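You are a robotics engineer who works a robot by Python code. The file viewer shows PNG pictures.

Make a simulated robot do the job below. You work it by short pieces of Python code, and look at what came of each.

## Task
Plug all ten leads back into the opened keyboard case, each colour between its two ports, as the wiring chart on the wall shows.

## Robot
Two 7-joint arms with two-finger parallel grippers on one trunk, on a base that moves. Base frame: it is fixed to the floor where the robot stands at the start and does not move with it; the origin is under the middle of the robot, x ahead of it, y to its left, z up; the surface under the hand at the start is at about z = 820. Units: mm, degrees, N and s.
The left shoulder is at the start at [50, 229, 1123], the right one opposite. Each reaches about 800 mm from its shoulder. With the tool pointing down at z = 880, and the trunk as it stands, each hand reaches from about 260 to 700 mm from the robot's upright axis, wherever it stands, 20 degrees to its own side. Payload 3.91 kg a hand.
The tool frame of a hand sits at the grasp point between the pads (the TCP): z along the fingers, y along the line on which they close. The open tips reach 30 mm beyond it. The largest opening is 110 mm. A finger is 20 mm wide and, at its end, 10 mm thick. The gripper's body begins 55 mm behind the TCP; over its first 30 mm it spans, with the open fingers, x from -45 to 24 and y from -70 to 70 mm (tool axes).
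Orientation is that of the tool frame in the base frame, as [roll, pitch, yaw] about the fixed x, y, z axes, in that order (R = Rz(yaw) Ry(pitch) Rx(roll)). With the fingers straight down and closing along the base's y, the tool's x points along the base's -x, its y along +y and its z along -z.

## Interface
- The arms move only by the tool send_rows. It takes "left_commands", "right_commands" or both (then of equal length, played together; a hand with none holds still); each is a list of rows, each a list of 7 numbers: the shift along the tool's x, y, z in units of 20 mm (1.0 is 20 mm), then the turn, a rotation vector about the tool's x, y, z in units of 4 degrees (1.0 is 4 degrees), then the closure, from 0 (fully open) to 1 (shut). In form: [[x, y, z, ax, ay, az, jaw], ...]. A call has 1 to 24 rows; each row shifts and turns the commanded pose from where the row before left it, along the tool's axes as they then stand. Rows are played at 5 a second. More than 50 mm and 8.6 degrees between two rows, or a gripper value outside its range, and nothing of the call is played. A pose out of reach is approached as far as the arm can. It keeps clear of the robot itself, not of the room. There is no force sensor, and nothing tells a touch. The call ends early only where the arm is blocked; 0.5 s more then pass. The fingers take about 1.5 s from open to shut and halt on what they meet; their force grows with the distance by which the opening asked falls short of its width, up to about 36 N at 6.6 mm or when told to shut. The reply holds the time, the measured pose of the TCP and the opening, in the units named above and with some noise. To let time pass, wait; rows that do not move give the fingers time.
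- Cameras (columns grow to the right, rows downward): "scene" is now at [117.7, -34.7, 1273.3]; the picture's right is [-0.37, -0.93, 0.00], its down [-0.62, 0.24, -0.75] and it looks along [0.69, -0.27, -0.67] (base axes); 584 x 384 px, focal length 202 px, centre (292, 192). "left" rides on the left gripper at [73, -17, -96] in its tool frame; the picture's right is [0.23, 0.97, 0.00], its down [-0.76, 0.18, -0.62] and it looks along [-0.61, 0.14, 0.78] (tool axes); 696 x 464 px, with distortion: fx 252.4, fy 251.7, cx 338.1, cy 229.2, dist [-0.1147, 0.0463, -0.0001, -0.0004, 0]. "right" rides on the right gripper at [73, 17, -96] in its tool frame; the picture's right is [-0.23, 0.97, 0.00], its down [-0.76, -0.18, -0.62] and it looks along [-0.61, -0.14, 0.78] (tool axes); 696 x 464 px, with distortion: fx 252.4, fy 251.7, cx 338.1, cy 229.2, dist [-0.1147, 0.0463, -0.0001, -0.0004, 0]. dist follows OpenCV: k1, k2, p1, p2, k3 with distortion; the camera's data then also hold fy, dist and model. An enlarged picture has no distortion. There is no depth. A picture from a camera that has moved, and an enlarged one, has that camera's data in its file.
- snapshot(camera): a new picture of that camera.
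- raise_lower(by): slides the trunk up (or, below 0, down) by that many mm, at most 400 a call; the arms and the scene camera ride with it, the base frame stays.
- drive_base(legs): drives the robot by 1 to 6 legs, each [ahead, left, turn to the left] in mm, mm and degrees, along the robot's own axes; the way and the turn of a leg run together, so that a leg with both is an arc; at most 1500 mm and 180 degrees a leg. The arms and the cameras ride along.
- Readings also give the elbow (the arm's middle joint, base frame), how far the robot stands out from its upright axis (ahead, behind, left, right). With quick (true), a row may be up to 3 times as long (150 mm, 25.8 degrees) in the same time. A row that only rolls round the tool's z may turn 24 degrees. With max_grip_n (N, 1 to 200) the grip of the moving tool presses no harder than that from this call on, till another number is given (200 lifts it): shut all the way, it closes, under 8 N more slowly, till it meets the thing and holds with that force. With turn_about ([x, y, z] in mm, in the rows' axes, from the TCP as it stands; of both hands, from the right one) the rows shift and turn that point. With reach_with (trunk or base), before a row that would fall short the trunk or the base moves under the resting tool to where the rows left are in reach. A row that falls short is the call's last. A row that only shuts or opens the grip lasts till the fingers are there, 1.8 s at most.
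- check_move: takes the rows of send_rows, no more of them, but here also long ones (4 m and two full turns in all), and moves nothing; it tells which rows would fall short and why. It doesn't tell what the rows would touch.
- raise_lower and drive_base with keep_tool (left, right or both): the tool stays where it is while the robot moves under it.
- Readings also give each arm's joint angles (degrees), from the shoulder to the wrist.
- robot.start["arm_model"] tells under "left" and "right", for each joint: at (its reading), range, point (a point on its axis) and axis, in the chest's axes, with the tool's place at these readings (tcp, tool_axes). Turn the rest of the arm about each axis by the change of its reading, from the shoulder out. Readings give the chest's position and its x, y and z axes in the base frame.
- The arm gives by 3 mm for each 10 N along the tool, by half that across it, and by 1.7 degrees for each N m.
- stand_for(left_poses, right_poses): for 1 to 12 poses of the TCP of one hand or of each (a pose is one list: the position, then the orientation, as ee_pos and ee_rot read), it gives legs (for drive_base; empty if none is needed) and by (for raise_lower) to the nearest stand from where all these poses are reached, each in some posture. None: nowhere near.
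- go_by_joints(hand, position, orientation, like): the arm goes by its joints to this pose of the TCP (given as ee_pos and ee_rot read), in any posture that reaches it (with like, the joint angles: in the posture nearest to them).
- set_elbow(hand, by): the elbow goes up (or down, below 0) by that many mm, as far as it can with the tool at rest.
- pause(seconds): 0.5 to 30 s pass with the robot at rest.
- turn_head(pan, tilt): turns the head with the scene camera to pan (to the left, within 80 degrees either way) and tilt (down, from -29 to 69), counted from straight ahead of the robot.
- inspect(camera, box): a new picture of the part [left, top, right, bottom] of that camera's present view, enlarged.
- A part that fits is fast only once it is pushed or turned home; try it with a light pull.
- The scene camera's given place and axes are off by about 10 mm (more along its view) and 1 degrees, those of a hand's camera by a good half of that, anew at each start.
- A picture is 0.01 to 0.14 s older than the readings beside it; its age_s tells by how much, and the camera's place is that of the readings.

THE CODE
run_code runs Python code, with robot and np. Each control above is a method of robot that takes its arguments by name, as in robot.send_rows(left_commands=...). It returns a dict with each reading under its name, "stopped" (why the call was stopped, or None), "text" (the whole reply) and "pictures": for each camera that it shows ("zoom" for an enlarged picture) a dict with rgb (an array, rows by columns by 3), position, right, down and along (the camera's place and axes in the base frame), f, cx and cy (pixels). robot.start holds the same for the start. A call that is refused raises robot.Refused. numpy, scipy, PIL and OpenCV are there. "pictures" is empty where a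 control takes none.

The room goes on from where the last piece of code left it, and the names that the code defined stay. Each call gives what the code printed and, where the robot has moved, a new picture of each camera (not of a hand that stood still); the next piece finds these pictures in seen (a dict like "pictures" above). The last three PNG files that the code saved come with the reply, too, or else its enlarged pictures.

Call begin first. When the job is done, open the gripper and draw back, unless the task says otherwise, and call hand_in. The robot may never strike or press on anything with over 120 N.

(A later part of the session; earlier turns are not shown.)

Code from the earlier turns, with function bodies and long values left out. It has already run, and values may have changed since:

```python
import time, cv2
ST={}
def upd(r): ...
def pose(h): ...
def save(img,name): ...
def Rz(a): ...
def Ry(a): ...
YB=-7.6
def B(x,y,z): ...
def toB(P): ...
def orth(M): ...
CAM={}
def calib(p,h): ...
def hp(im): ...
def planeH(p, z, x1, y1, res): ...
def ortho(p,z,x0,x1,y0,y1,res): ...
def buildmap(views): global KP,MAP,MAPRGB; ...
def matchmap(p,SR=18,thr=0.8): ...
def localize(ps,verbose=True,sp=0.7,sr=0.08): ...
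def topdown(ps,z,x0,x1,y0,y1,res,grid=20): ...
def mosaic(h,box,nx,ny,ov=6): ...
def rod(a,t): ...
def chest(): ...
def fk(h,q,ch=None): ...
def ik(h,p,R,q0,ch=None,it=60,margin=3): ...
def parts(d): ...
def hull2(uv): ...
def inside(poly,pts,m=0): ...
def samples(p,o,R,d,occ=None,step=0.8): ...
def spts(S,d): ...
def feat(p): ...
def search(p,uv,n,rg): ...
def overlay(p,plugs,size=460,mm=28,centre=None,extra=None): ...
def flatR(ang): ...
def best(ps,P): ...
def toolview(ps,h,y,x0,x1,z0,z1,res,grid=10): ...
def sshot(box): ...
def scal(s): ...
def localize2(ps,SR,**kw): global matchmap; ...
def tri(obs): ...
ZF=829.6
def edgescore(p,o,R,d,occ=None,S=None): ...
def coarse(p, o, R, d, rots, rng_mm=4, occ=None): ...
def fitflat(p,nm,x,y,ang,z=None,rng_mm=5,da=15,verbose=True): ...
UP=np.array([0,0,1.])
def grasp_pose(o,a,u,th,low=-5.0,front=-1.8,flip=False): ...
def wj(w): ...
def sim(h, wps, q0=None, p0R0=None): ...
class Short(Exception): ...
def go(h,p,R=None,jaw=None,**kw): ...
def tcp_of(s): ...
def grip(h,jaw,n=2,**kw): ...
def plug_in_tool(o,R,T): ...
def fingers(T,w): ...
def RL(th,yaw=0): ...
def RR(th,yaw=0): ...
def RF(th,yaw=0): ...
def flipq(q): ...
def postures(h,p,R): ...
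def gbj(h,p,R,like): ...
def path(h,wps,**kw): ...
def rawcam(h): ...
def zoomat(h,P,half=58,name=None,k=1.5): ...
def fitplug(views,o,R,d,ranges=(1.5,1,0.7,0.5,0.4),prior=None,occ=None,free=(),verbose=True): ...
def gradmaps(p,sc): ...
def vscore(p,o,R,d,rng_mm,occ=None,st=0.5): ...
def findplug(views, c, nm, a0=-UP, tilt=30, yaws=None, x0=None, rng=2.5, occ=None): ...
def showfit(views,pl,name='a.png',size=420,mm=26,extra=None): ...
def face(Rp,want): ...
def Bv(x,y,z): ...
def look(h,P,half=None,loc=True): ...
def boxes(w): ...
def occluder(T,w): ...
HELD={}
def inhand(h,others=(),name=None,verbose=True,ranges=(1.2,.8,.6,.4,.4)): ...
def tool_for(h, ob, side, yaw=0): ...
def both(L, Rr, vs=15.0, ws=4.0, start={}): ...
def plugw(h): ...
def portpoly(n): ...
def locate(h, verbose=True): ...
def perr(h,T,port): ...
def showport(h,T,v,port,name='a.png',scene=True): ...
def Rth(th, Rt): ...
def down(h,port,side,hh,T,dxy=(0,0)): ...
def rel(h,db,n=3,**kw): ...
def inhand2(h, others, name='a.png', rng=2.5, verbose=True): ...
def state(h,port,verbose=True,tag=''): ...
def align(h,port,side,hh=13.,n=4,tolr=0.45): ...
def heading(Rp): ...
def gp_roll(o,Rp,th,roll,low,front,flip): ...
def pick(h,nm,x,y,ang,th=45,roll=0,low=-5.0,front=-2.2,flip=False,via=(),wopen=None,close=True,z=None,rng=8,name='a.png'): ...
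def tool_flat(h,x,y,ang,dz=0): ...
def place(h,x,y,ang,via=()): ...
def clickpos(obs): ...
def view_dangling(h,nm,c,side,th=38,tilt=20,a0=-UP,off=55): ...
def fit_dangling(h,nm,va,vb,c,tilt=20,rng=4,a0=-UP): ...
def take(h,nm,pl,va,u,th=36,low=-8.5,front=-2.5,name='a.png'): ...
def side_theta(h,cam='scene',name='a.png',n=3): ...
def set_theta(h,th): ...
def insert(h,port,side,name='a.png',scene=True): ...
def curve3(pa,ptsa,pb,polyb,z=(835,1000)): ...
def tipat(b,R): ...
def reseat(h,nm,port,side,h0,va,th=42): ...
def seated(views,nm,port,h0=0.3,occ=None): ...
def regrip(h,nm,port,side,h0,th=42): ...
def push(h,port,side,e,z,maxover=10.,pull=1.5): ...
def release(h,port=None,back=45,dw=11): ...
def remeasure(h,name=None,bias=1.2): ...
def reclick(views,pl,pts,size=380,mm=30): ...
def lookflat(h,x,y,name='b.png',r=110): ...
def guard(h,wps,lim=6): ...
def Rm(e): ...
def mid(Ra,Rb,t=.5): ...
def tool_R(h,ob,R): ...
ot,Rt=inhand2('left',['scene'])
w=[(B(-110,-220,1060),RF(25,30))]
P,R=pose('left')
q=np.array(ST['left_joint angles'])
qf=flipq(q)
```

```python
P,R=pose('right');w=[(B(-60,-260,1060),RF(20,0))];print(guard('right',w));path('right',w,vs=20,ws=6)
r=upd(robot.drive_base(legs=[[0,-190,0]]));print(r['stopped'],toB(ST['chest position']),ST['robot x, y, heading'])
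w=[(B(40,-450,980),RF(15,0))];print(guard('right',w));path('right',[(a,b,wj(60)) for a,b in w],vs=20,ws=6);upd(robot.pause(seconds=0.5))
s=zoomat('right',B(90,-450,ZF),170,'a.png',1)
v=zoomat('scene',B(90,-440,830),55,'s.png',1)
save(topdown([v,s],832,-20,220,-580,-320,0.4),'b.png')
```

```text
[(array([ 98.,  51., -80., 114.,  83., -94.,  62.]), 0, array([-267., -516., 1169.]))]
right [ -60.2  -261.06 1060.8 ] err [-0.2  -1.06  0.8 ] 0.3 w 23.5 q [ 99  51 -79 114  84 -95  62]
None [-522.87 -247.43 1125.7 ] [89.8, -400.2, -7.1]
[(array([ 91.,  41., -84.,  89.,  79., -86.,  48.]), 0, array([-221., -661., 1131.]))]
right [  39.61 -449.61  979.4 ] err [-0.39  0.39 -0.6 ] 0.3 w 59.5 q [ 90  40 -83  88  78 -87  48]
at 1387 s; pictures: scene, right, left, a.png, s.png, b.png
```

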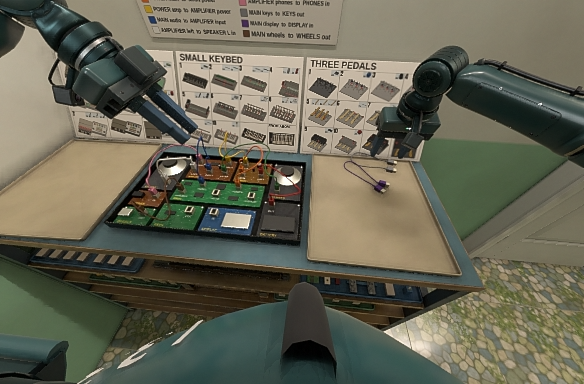

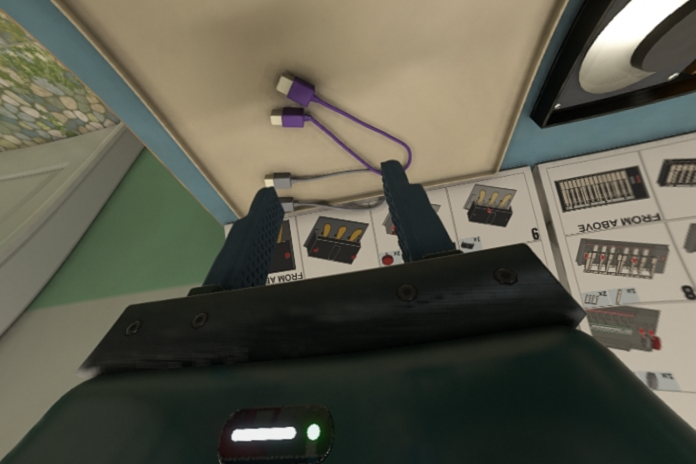

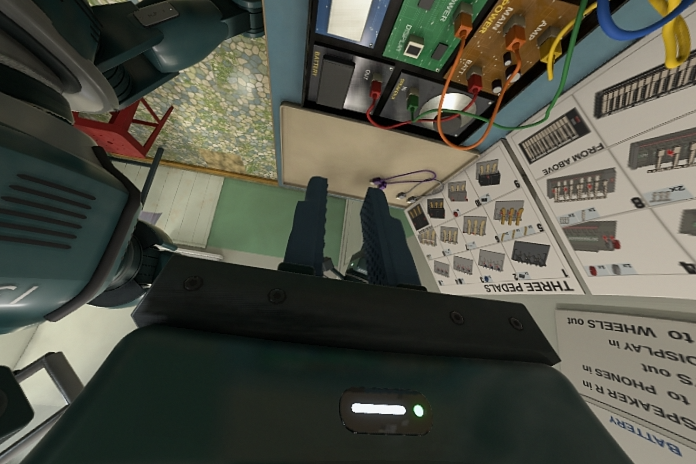

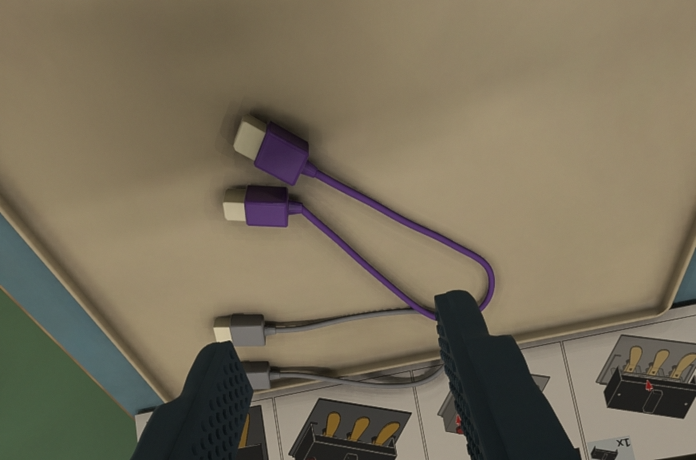

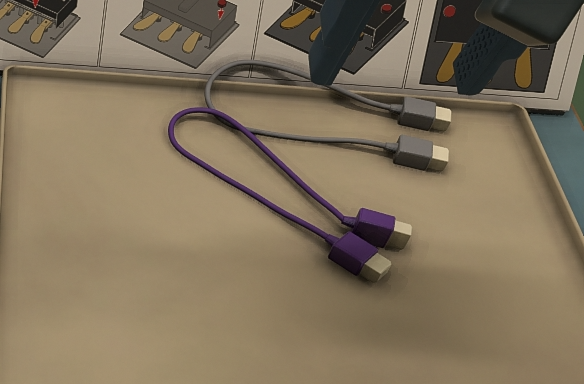

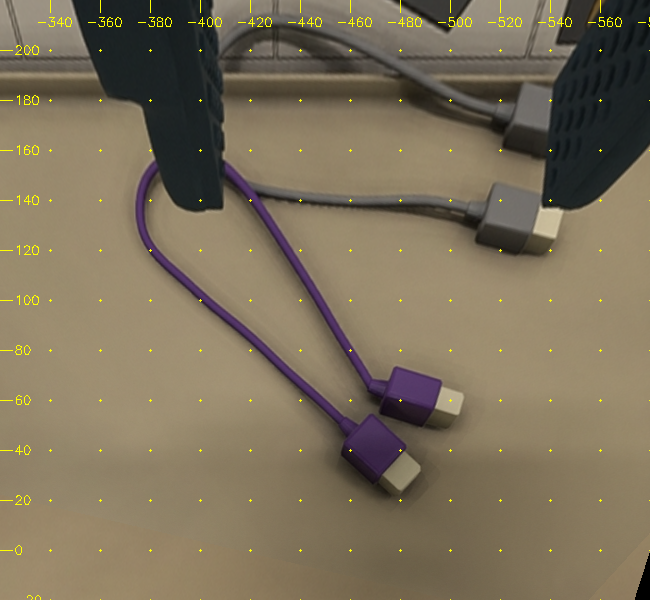

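```python
curve3(v,[(171,135),(178,117),(195,110),(220,115),(245,131),(270,155),(300,185),(200,170),(260,203)],s,[(320,176),(400,222),(470,252),(490,272),(489,295),(475,311),(450,319),(430,314),(410,302),(350,250),(303,208)],z=(822,900))
curve3(v,[(260,135),(300,140),(350,142)],s,[(278,328),(320,321),(360,313),(410,310)],z=(815,900))
o,Rp,d=fitflat(v,'grey',128,-533,-95,rng_mm=8);a=overlay(v,[(o,Rp,d)],420,30)
o2,Rp2,d=fitflat(s,'purple',33,-474,-130,rng_mm=8);b=overlay(s,[(o2,Rp2,d)],420,30)
save(np.hstack([a,b]),'a.png')
```

```text
(171, 135) []
(178, 117) [[159.0, -380.0, 824.0], [158.0, -380.0, 824.0]]
(195, 110) [[152.0, -388.0, 836.0], [150.0, -387.0, 838.0], [149.0, -387.0, 838.0], [148.0, -386.0, 840.0]]
(220, 115) [[156.0, -405.0, 830.0], [97.0, -388.0, 878.0]]
(245, 131) [[144.0, -420.0, 829.0], [74.0, -397.0, 886.0]]
(270, 155) [[125.0, -434.0, 826.0], [68.0, -413.0, 876.0]]
(300, 185) [[102.0, -449.0, 824.0], [59.0, -431.0, 863.0]]
(200, 170) []
(260, 203) []
(260, 135) [[154.0, -434.0, 818.0]]
(300, 140) [[144.0, -456.0, 824.0], [141.0, -455.0, 827.0]]
(350, 142) [[139.0, -484.0, 830.0]]
grey [ 132.2  -531.65  829.35] ang -105.5 score 0.57 inl 0.83
purple [  34.6  -476.63  829.35] ang -133.0 score 0.73 inl 0.98
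at 1387 s; pictures: a.png
```

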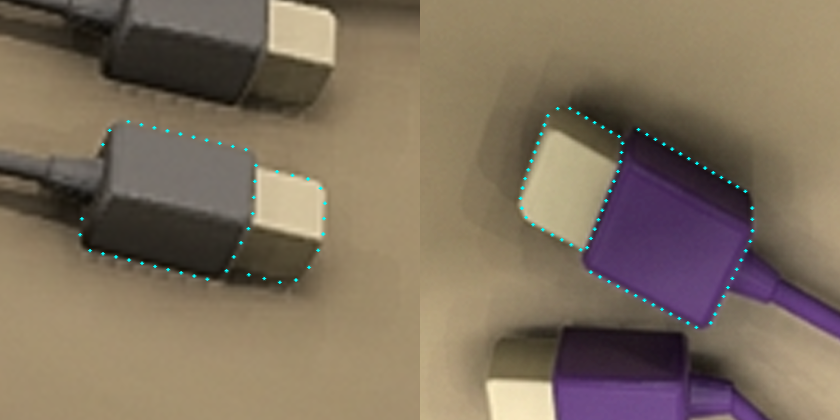

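```python
pg,Rg=gp_roll(B(131,-532,ZF),flatR(-100),90,8,-2.6,0,False)
w=[(B(90,-510,950),Rg),(pg+UP*45-Rg[:,2]*10,Rg),(pg,Rg)]
for s_ in guard('right',w):print(s_)
o,Rp=pick('right','grey',131,-532,-100,th=90,roll=8,low=-2.6,front=0,flip=False,via=w[:1],wopen=26)
```

```text
(array([ 90.,  36., -87.,  65.,  84., -86., -50.]), 0, array([-206., -637., 1127.]))
(array([ 86.,  28., -88.,  47.,  83., -81., -60.]), 0, array([-187., -600., 1110.]))
(array([ 81.,  26., -89.,  44.,  82., -76., -61.]), 0, array([-186., -591., 1084.]))
right [ 129.14 -522.51  910.9 ] err [ 1.53 -1.26 -0.74] 0.1 w 39.3 q [ 86  27 -87  46  83 -81 -60]
grey [ 131.43 -533.02  829.35] ang -104.9 score 0.64 inl 0.96
grey [ 130.94 -532.23  829.37] ang -104.3 score 0.75 inl 0.89
right [ 130.94 -521.66  857.8 ] err [ 1.23 -0.06  1.29] 0.1 w 25.8 q [ 81  25 -87  42  81 -76 -58]
right width 15.4
at 1395 s; pictures: scene, right, a.png
```

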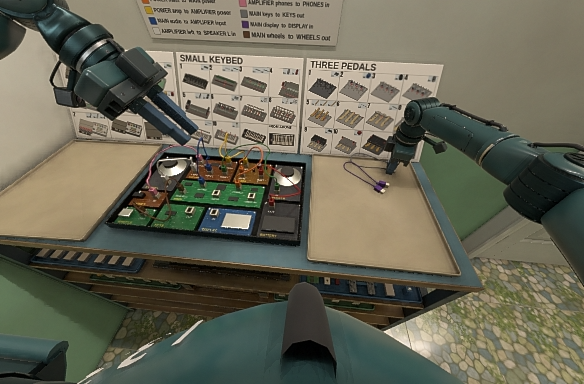

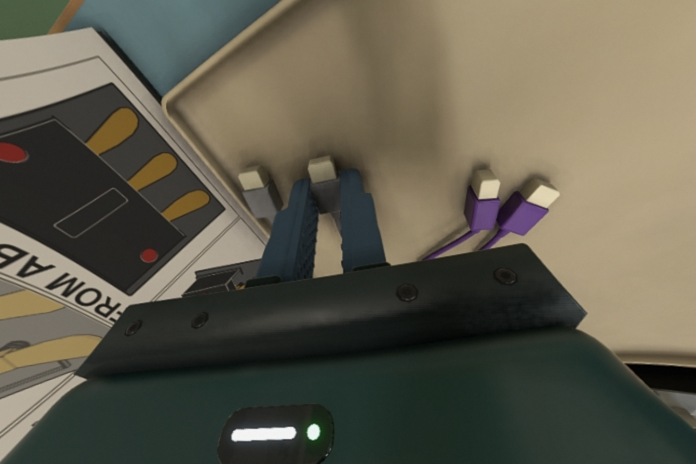

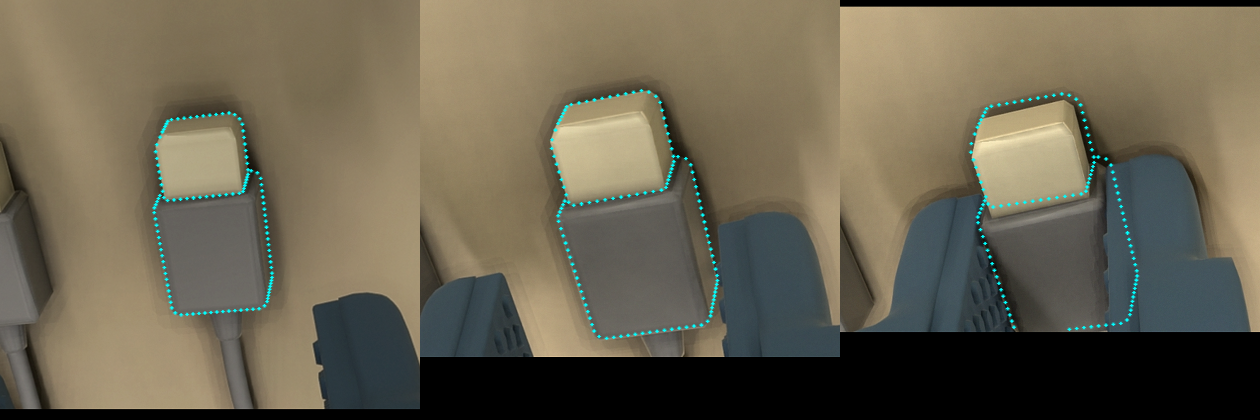

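```python
P,R=pose('right')
w=[(P+Bv(0,-10,30),R),(B(135,-545,950),RF(0,0)@np.eye(3) if False else R)]
print(guard('right',w));path('right',w,vs=6);upd(robot.pause(seconds=0.5))
a=zoomat('scene',B(110,-460,860),60)['rgb']
R2=Rz(YB)@Ry(-12)@Rz(-YB)@R
w=[(B(135,-520,1040),R2)]
print(Rz(-YB)@R2[:,2],guard('right',w));path('right',w,vs=6);upd(robot.pause(seconds=0.5))
b=zoomat('scene',B(110,-460,880),60)['rgb'];save(np.hstack([a,b]),'b.png')
```

```text
[(array([ 84.,  26., -86.,  42.,  81., -80., -58.]), 0, array([-186., -592., 1097.])), (array([ 89.,  26., -85.,  41.,  83., -86., -61.]), 0, array([-185., -594., 1127.]))]
right [ 134.1  -544.55  946.4 ] err [-0.9   0.45 -3.6 ] 0.0 w 15.4 q [ 91  27 -90  42  86 -84 -60]
[ 0.33 -0.03 -0.94] [(array([ 99.,  33., -88.,  58.,  83., -83., -50.]), 0, array([-203., -625., 1167.]))]
right [ 134.53 -521.29 1039.3 ] err [-0.47 -1.29 -0.7 ] 0.4 w 15.4 q [ 98  33 -86  58  81 -84 -50]
at 1404 s; pictures: scene, right, b.png
```

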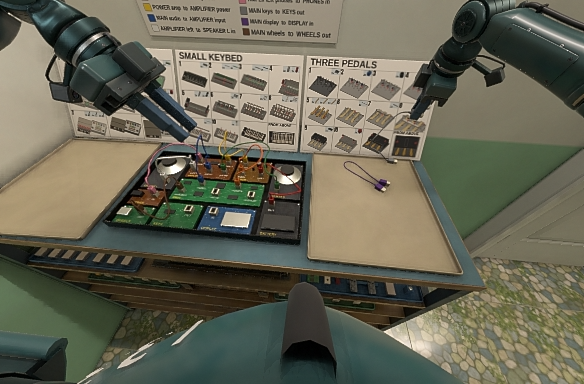

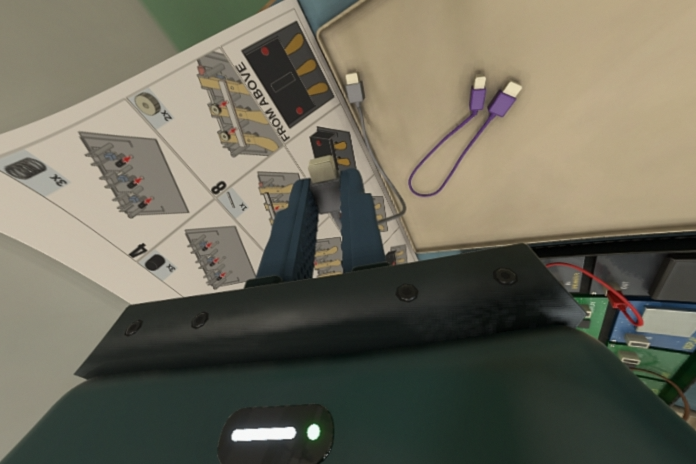

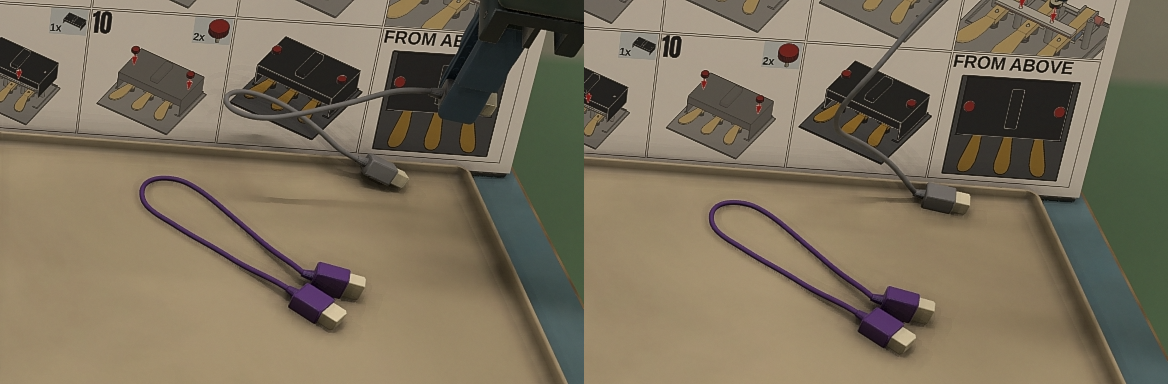

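```python
P,R=pose('right')
w=[(B(130,-520,1150),R),(B(40,-500,1200),R),(B(-115,-440,1230),RR(30,-10))]
for s_ in guard('right',w):print(s_)
path('right',w,vs=10,ws=4)
r=upd(robot.drive_base(legs=[[0,190,0]]));print(r['stopped'],toB(ST['chest position']),ST['robot x, y, heading'],toB(pose('right')[0]),toB(pose('left')[0]))
upd(robot.pause(seconds=1))
v=zoomat('scene',B(-115,-220,1050),130,'b.png',1)
```

```text
(array([109.,  27., -84.,  46.,  84., -94., -57.]), 0, array([-201., -595., 1216.]))
(array([ 115.,   38.,  -81.,   72.,   89., -104.,  -41.]), 0, array([-238., -647., 1232.]))
(array([ 110.,   52.,  -64.,   96.,  124., -101.,  -20.]), 0, array([-282., -708., 1201.]))
right [-115.07 -436.55 1229.7 ] err [-0.07  3.45 -0.3 ] 0.4 w 15.4 q [ 112   52  -67   95  124 -100  -20]
None [-524.06  -57.01 1121.9 ] [112.3, -210.9, -7.1] [-114.89 -245.86 1229.7 ] [-113.    169.44 1099.1 ]
at 1418 s; pictures: scene, right, left, b.png
```

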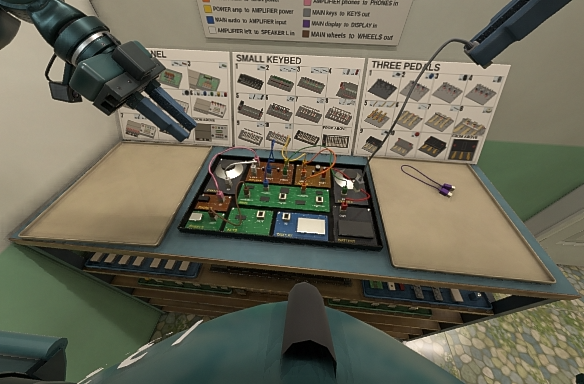

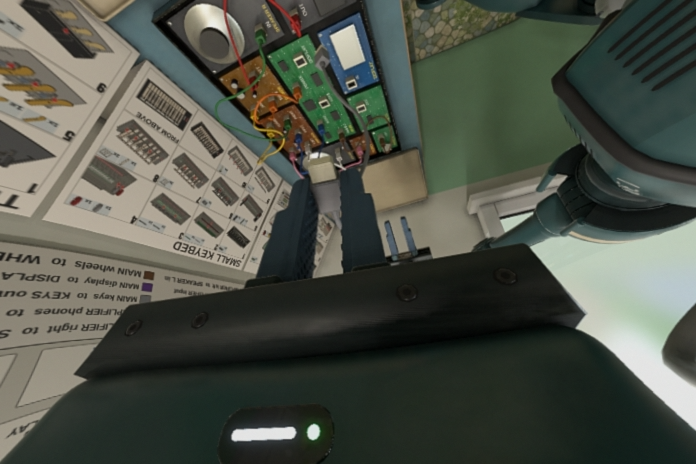

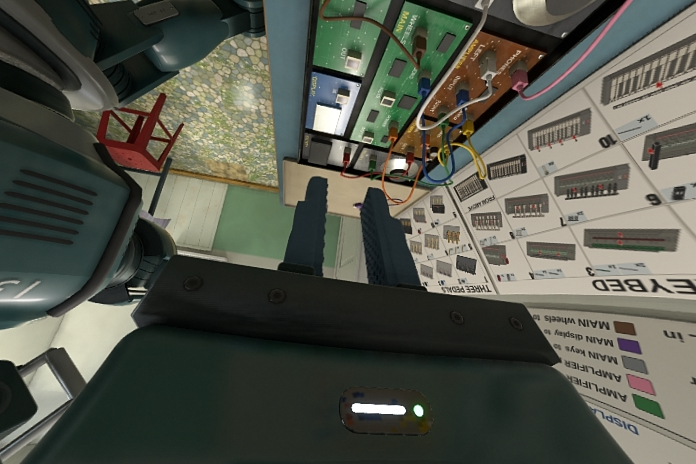

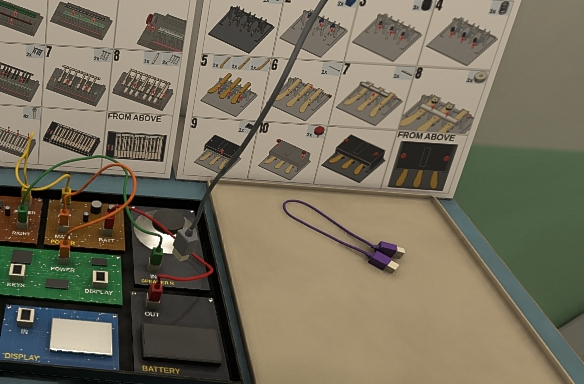

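```python
w=[(B(-125,-70,1235),RR(32,-5))]
print(guard('right',w));path('right',w,vs=12,ws=4)
wl=[(B(-125,130,1030),RL(38,0))]
print(guard('left',wl))
path('left',[(a,b,wj(48)) for a,b in wl],vs=15);upd(robot.pause(seconds=1.5))
v1=zoomat('scene',B(-120,0,960),60,'b.png',1)
```

```text
[(array([114.,  28., -70.,  92., 121., -88.,  -9.]), 0, array([-218., -415., 1243.]))]
right [-126.9   -72.72 1234.5 ] err [-1.9  -2.72 -0.5 ] 0.2 w 15.4 q [114  29 -70  93 121 -88  -8]
[(array([ 84.,  66., -72., 114., 119., -74., -43.]), 0, array([-337.,  450., 1114.]))]
left [-124.16  129.82 1030.5 ] err [ 0.84 -0.18  0.5 ] 0.3 w 48.4 q [ 84  66 -71 114 118 -75 -43]
at 1426 s; pictures: scene, right, left, b.png
```

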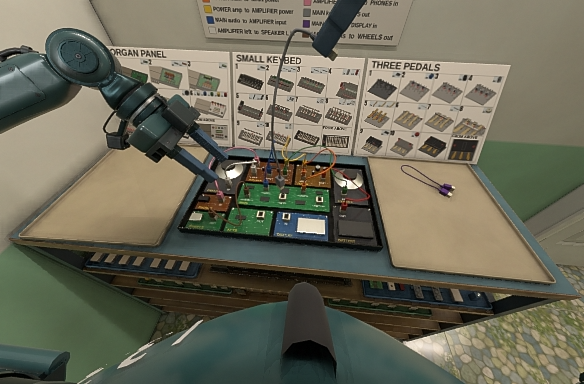

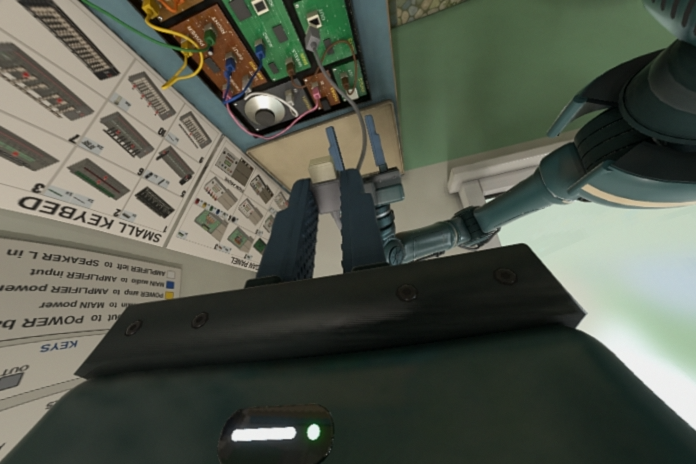

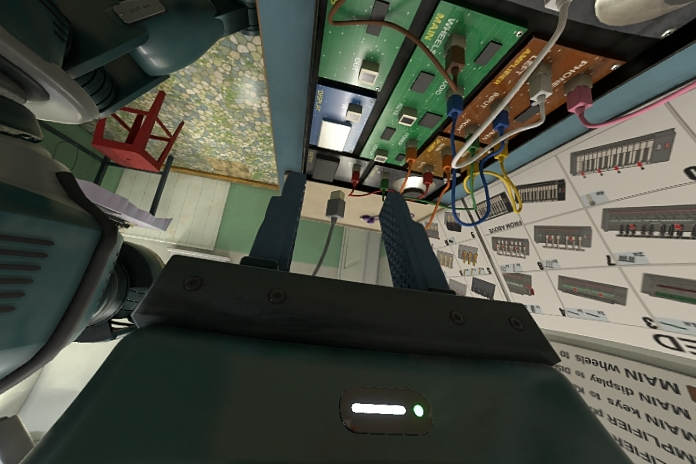

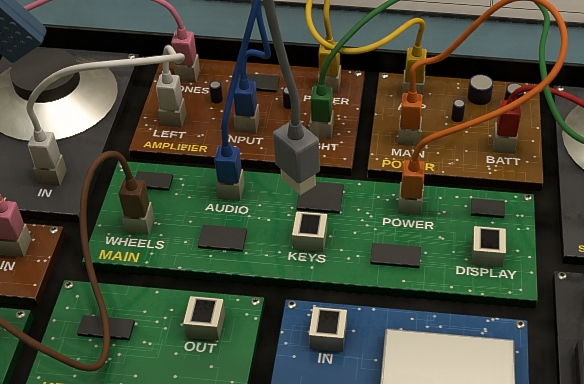

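```python
c=clickpos([(v1,297,152),(calib(seen['left'],'left'),336,208)])
va,vb=view_dangling('left','grey',c,(0,1))
pl=fit_dangling('left','grey',va,vb,c,tilt=20,rng=4)
```

```text
plug at [-113.63   -2.55  976.93] [0.6 0.6]
left [-114.76   69.94 1013.4 ] err [-1.13  0.15  0.18] 0.3 w 45.1 q [ 84  57 -75 114 113 -69 -35]
fit n 224 inl 0.92 med 0.062 sd [0.06 0.18 0.08 0.54 0.31 0.96] off [-0.01  0.   -0.01]
grey o [-114.05   -2.41  968.24] axis [-0. -0. -1.] x [-0.67 -0.75  0.  ] score 0.86
at 1428 s; pictures: scene, left, a.png
```

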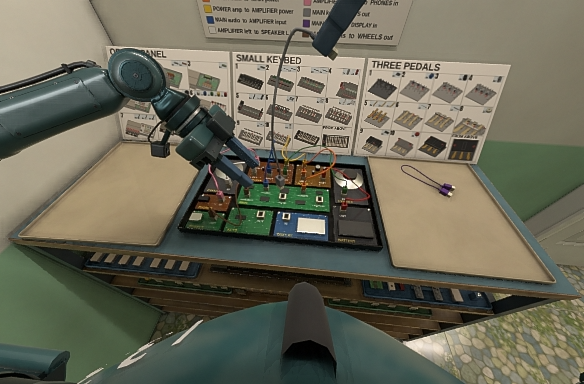

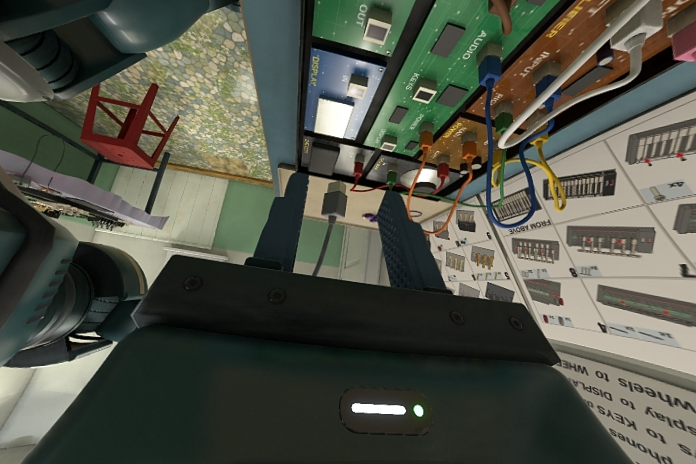

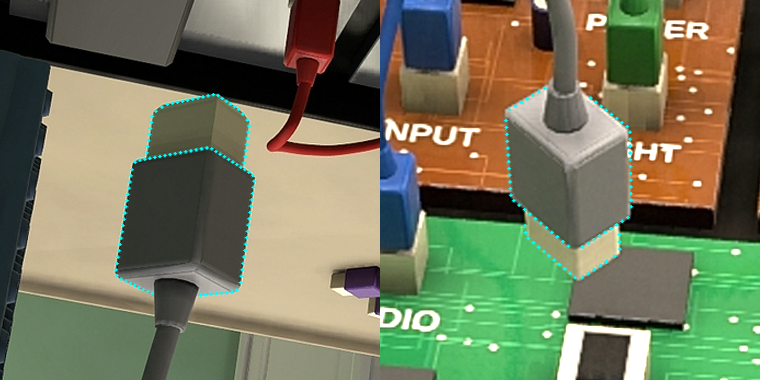

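```python
u=-pl[1][:,0];print(Rz(-YB)@u)
pg,Rg=grasp_pose(pl[0],pl[1][:,2],u,37,low=-10.5,front=-2.5)
print(guard('left',[(pg+u*30,Rg),(pg,Rg)]))
take('left','grey',pl,va,u,37)
```

```text
[ 0.67  0.75 -0.  ]
[(array([ 84.,  34., -76.,  86., 121., -93., -77.]), 0, array([-211.,  332., 1099.])), (array([ 84.,  33., -76.,  91., 121., -90., -72.]), 0, array([-209.,  328., 1098.]))]
moved [-0.37  0.09  0.12] score 0.83 inl 0.99
moved [-0.73  0.01  0.33] score 0.81 inl 0.99
expected [ 7.27 -0.37 32.72]
left width 11.2
fit n 102 inl 0.89 med 0.061 sd [0.36 0.42 0.29 0.68 0.69 0.48] off []
left in hand [ 7.36 -0.27 32.87] tip [13.52 -0.21 41.  ] theta 37.1 n [ 0.   -1.    0.01] loc [None]
theta used 36.5
at 1436 s; pictures: scene, left, a.png
```

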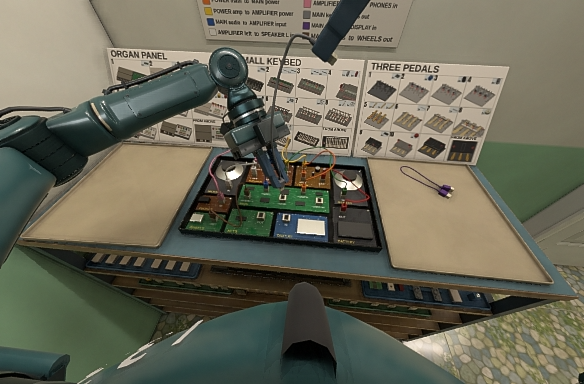

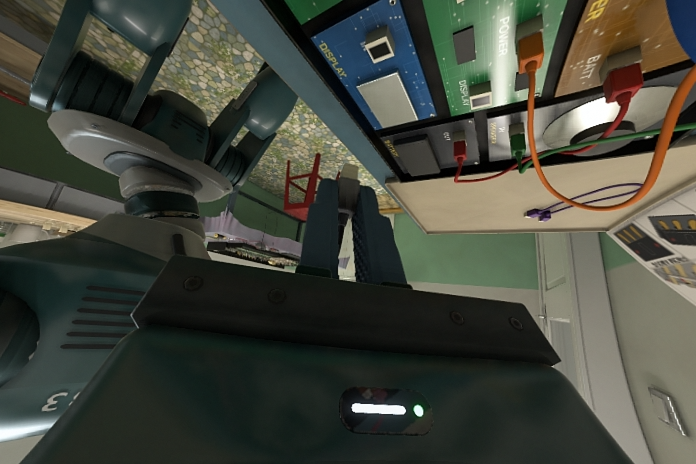

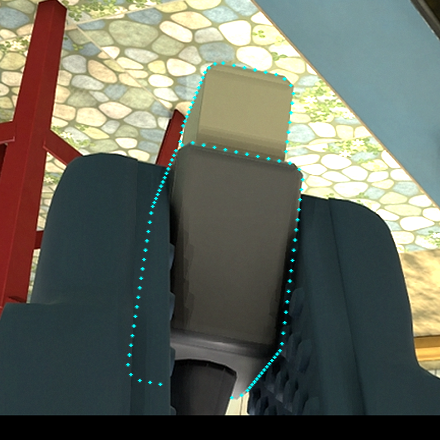

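```python
print(plugw('left'),plugw('right'))
L=[tool_R('left',(-115,40,1085),RL(37,-15)),tool_R('left',(-110,20,1180),RL(37,10))]
Rr=[tool_R('right',(-125,-120,1100),RR(45,0)),tool_R('right',(-125,-45,980),RR(62,0))]
print(guard('left',L));print(guard('right',Rr))
both(L,Rr,vs=12);upd(robot.pause(seconds=0.5))
v1=zoomat('scene',B(-120,-20,1060),130,'b.png',1)
```

```text
[-114.15   -3.53  968.74] [-126.3   -66.86 1205.85]
[(array([ 93.,  46., -69., 101., 124., -87., -43.]), 0, array([-249.,  383., 1148.])), (array([108.,  43., -68., 101., 121., -83., -12.]), 0, array([-254.,  374., 1208.]))]
[(array([ 92.,  50., -67., 112., 120., -71., -24.]), 0, array([-259., -509., 1143.])), (array([ 69.,  47., -73., 117., 110., -42., -35.]), 0, array([-260., -499., 1054.]))]
left [-113.78   35.36 1212.  ] err [-1.64  1.66  1.32] q [108  44 -68 102 120 -84 -12]
right [-123.52  -62.49 1003.2 ] err [1.56 2.01 1.51] q [ 69  47 -72 116 109 -43 -35]
at 1441 s; pictures: scene, right, left, b.png
```

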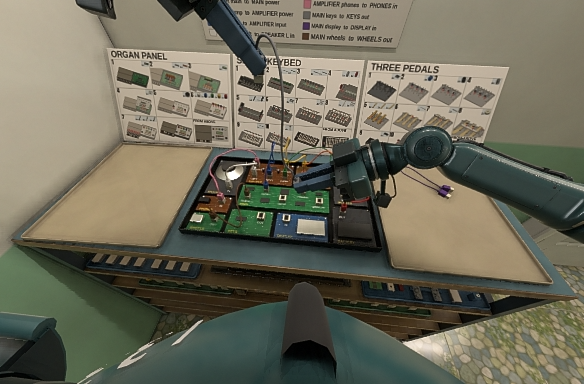

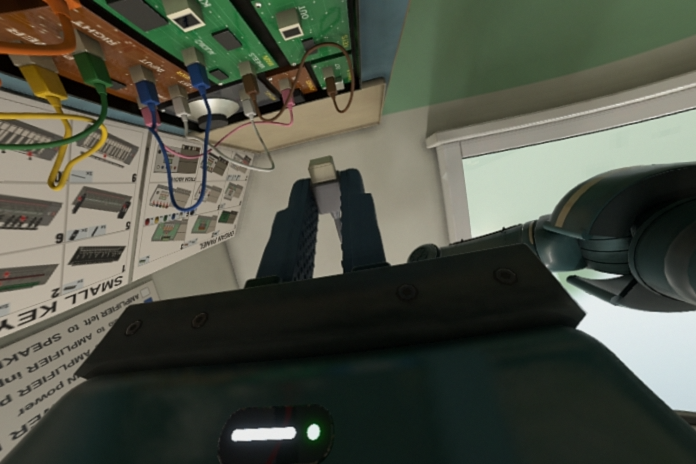

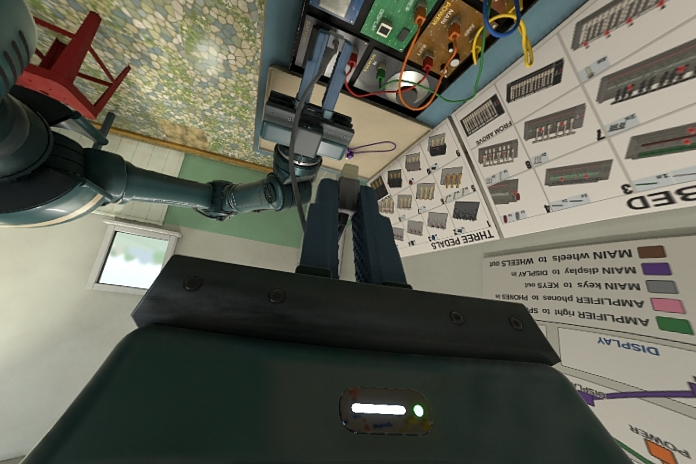

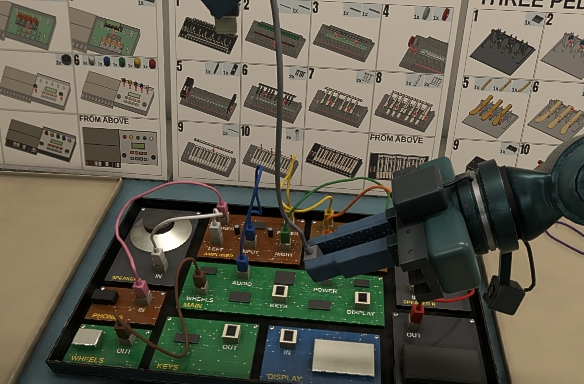

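```python
path('right',[tool_R('right',(-125,-25,966),RR(65,0))],vs=6)
grip('right',wj(48));HELD.pop('right');upd(robot.pause(seconds=1))
P,R=pose('right');path('right',[(P+Bv(0,-50,20),R),(B(-128,-125,1015),RR(38,0))],vs=10);upd(robot.pause(seconds=2))
v1=zoomat('scene',B(-125,-20,960),60,'b.png',1)
```

```text
right [-125.45  -44.99  986.1 ] err [-0.37  0.62 -0.54] 0.4 w 15.4 q [ 66  45 -73 116 108 -38 -37]
right width 47.6
right [-127.06 -126.72 1013.5 ] err [ 0.94 -1.72 -1.5 ] 0.4 w 47.6 q [ 83  50 -74 118 106 -66 -25]
at 1449 s; pictures: scene, right, b.png
```

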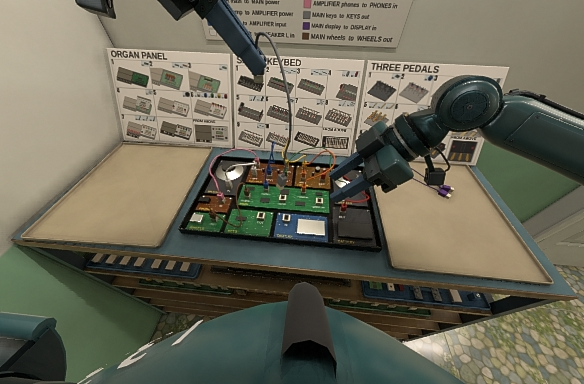

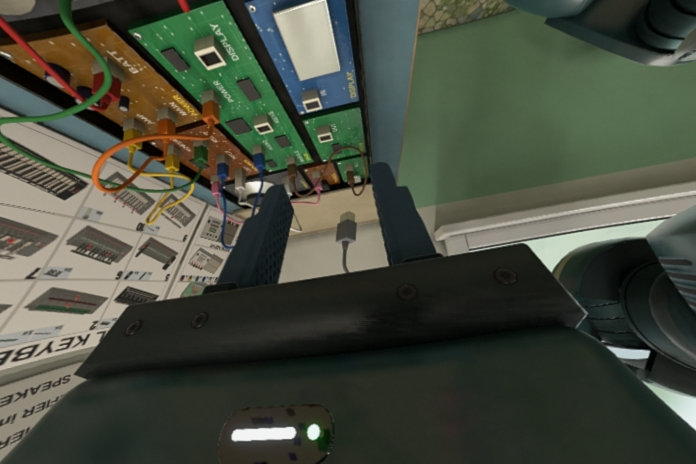

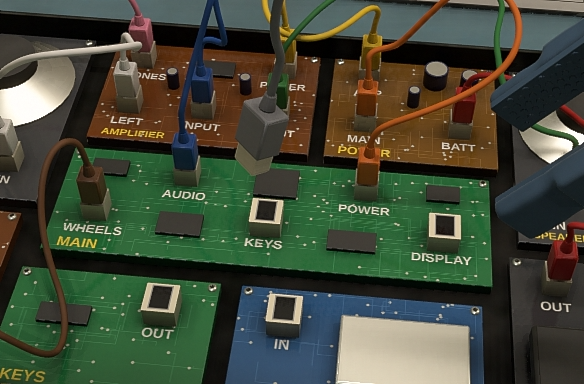

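```python
c=clickpos([(v1,263,128),(calib(seen['right'],'right'),347,231)])
va,vb=view_dangling('right','grey',c,(0,-1),th=45)
pl=fit_dangling('right','grey',va,vb,c,tilt=30,rng=4,a0=Bv(-0.2,0.2,-1))
```

```text
plug at [-123.1    -8.3   993.97] [1.1 1.1]
right [-124.2   -80.84 1029.9 ] err [-1.1   1.71  1.18] 0.2 w 44.7 q [ 81  44 -73 116 104 -60 -22]
fit n 229 inl 0.95 med 0.063 sd [0.07 0.17 0.08 0.47 0.34 0.68] off [-0.02 -0.03 -0.02]
grey o [-123.73   -4.97  984.39] axis [-0.19  0.21 -0.96] x [-0.71 -0.71 -0.01] score 0.82
at 1452 s; pictures: scene, right, a.png
```

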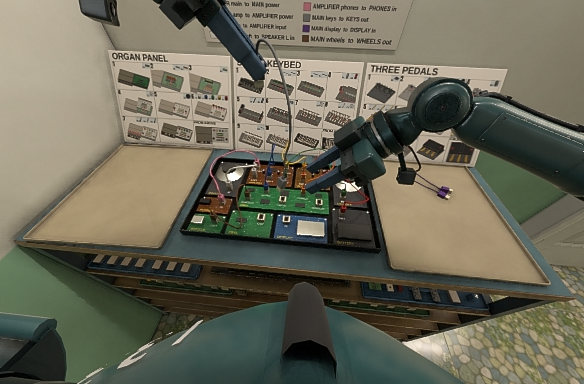

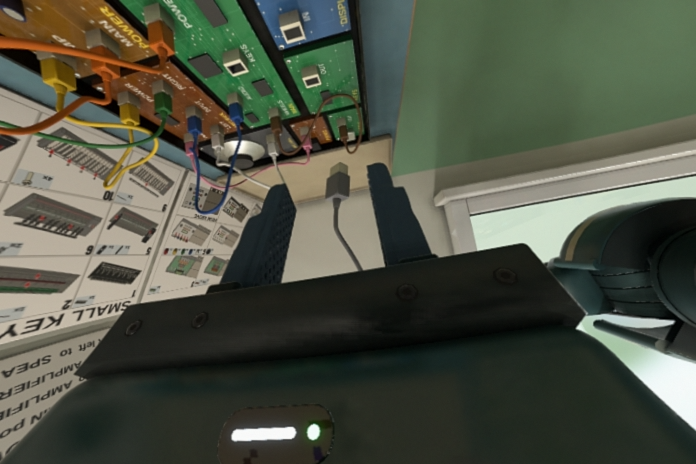

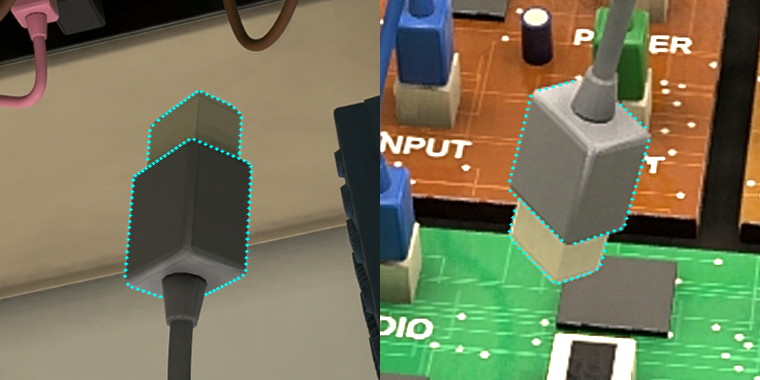

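```python
pw=plugw('left')
path('left',[tool_R('left',(pw[0],pw[1]-10,pw[2]),RL(37,-15))],vs=4,ws=2);upd(robot.pause(seconds=2))
va=look('right',pl[0],100);vb=look('scene',pl[0]);save(np.hstack([cv2.resize(va['rgb'],(576,384)),vb['rgb']]),'b.png')
```

```text
left [-108.73   23.22 1209.7 ] err [-1.34 -1.87 -1.87] 0.2 w 11.2 q [102  35 -65  90 127 -94 -37]
at 1457 s; pictures: scene, left, b.png
```

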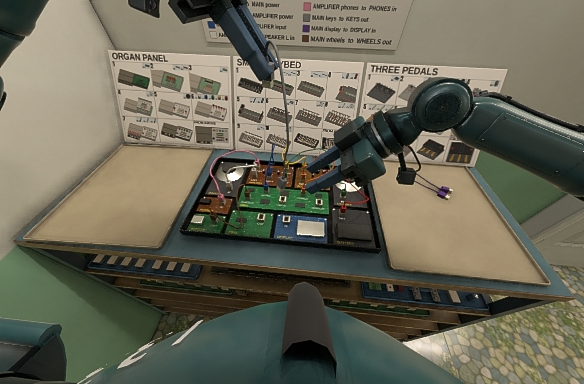

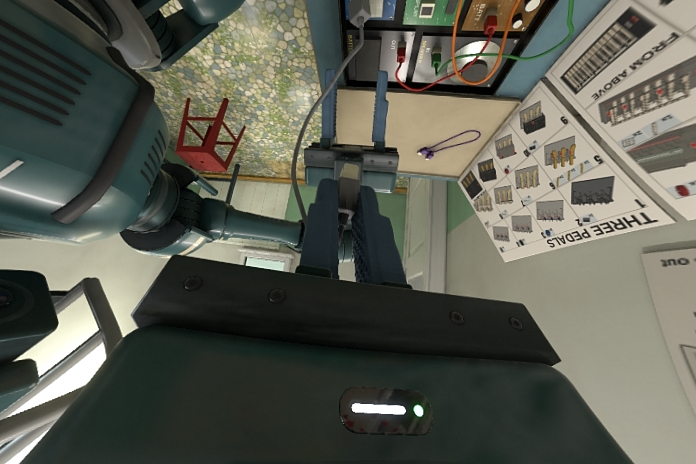

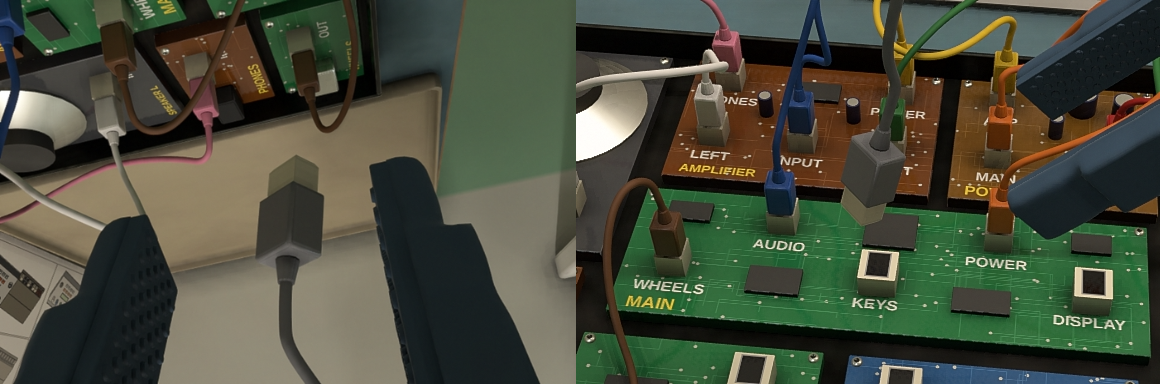

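```python
c=clickpos([(va,290*696/576,225*696/576),(vb,874-576,172)])
pl=fit_dangling('right','grey',va,vb,c,tilt=20,rng=3,a0=pl[1][:,2])
u=max([pl[1][:,1],-pl[1][:,1]],key=lambda v:v@Bv(0,-1,0));print(Rz(-YB)@u)
pg,Rg=grasp_pose(pl[0],pl[1][:,2],u,37,low=-8.5,front=-2.5)
print(sim('right',[(pg+u*30,Rg),(pg,Rg)]))
print('camera',toB(pg+Rg@CAM['right'][0]),toB(pg+u*30+Rg@CAM['right'][0]))
```

```text
plug at [-122.43   -7.76  993.59] [0.6 0.6]
fit n 210 inl 0.91 med 0.088 sd [0.08 0.18 0.09 0.53 0.44 0.87] off [-0.06 -0.02 -0.05]
grey o [-123.63   -4.95  984.55] axis [-0.19  0.21 -0.96] x [-0.71 -0.71 -0.02] score 0.82
[ 0.68 -0.67 -0.29]
[(array([ 76.,  20., -71.,  74., 127., -91., -80.]), 0, array([-181., -370., 1068.])), (array([ 76.,  19., -71.,  79., 126., -87., -75.]), 0, array([-180., -367., 1069.]))]
camera [ -36.77 -120.84 1011.38] [ -16.31 -141.03 1002.76]
at 1457 s; pictures: a.png
```

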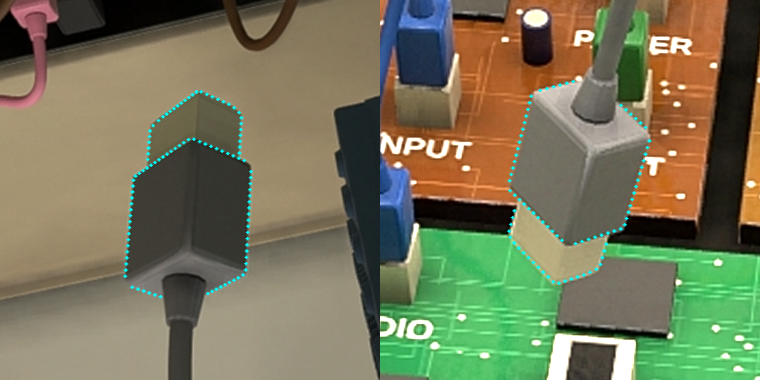

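```python
P,R=pose('left');go('left',P+UP*22,R,vs=4)
P,R=pose('right');go('right',P+UP*22,R,vs=8);upd(robot.pause(seconds=2))
c=pl[0]-10*pl[1][:,2]+UP*22
va=look('right',c,70);vb=look('scene',c)
pl=fit_dangling('right','grey',va,vb,c,tilt=20,rng=5,a0=pl[1][:,2])
u=max([pl[1][:,1],-pl[1][:,1]],key=lambda v:v@Bv(0,-1,0));print(Rz(-YB)@u)
```

```text
left [-106.64   24.21 1232.1 ] err [2.03 0.67 0.1 ] 0.0 w 11.2 q [106  34 -65  86 129 -96 -37]
right [-121.83  -81.23 1050.3 ] err [ 2.26 -0.3  -1.7 ] 0.2 w 44.7 q [ 83  44 -72 115 106 -62 -21]
fit n 217 inl 0.77 med 0.178 sd [0.09 0.24 0.2  0.8  0.39 0.63] off [-0.01  0.   -0.01]
grey o [-128.03   -8.44 1007.73] axis [-0.08  0.26 -0.96] x [-0.19 -0.95 -0.24] score 0.48
[ 0.98 -0.17 -0.13]
at 1462 s; pictures: scene, right, left, a.png
```

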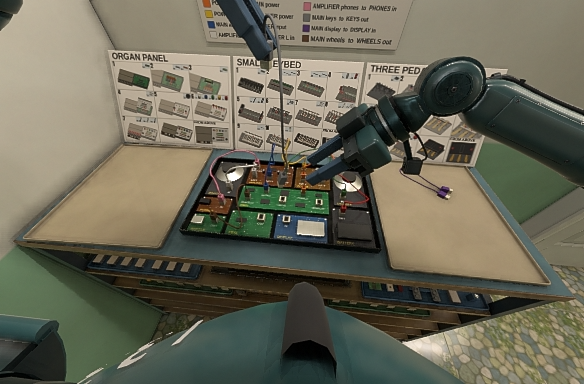

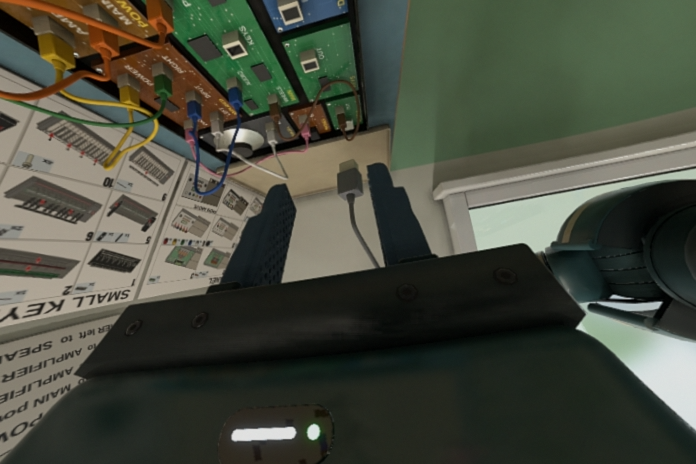

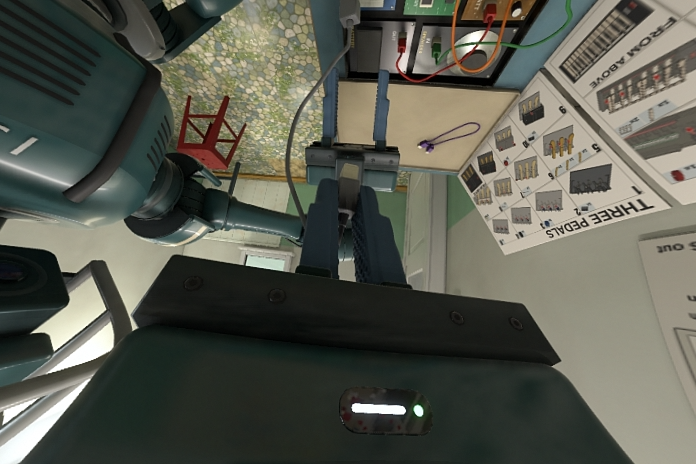

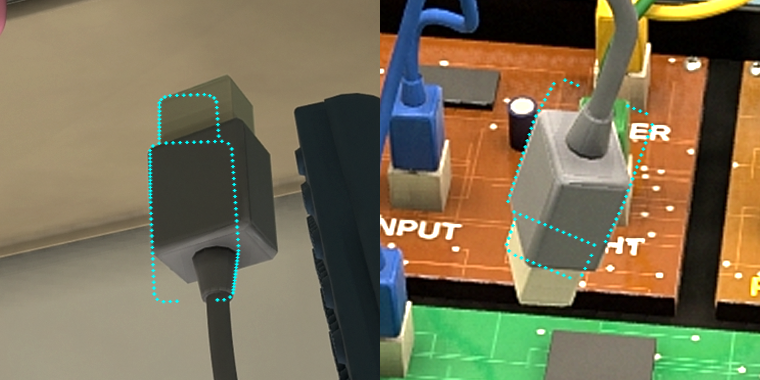

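```python
c=reclick([va,vb],pl,[(212,195),(570,190)])
upd(robot.pause(seconds=1));va=look('right',c,70);vb=look('scene',c)
pl=fit_dangling('right','grey',va,vb,c,tilt=20,rng=3,a0=Bv(-0.1,0.2,-1))
u=max([pl[1][:,1],-pl[1][:,1]],key=lambda v:v@Bv(0,-1,0));print(Rz(-YB)@u)
```

```text
plug at [-130.63   -9.95 1013.68] [0.6 0.6]
fit n 229 inl 0.92 med 0.066 sd [0.06 0.18 0.08 0.45 0.3  0.7 ] off [ 0.01 -0.02  0.02]
grey o [-131.57   -6.8  1004.71] axis [-0.08  0.27 -0.96] x [-0.95 -0.3  -0.  ] score 0.85
[ 0.29 -0.91 -0.28]
at 1463 s; pictures: scene, a.png
```

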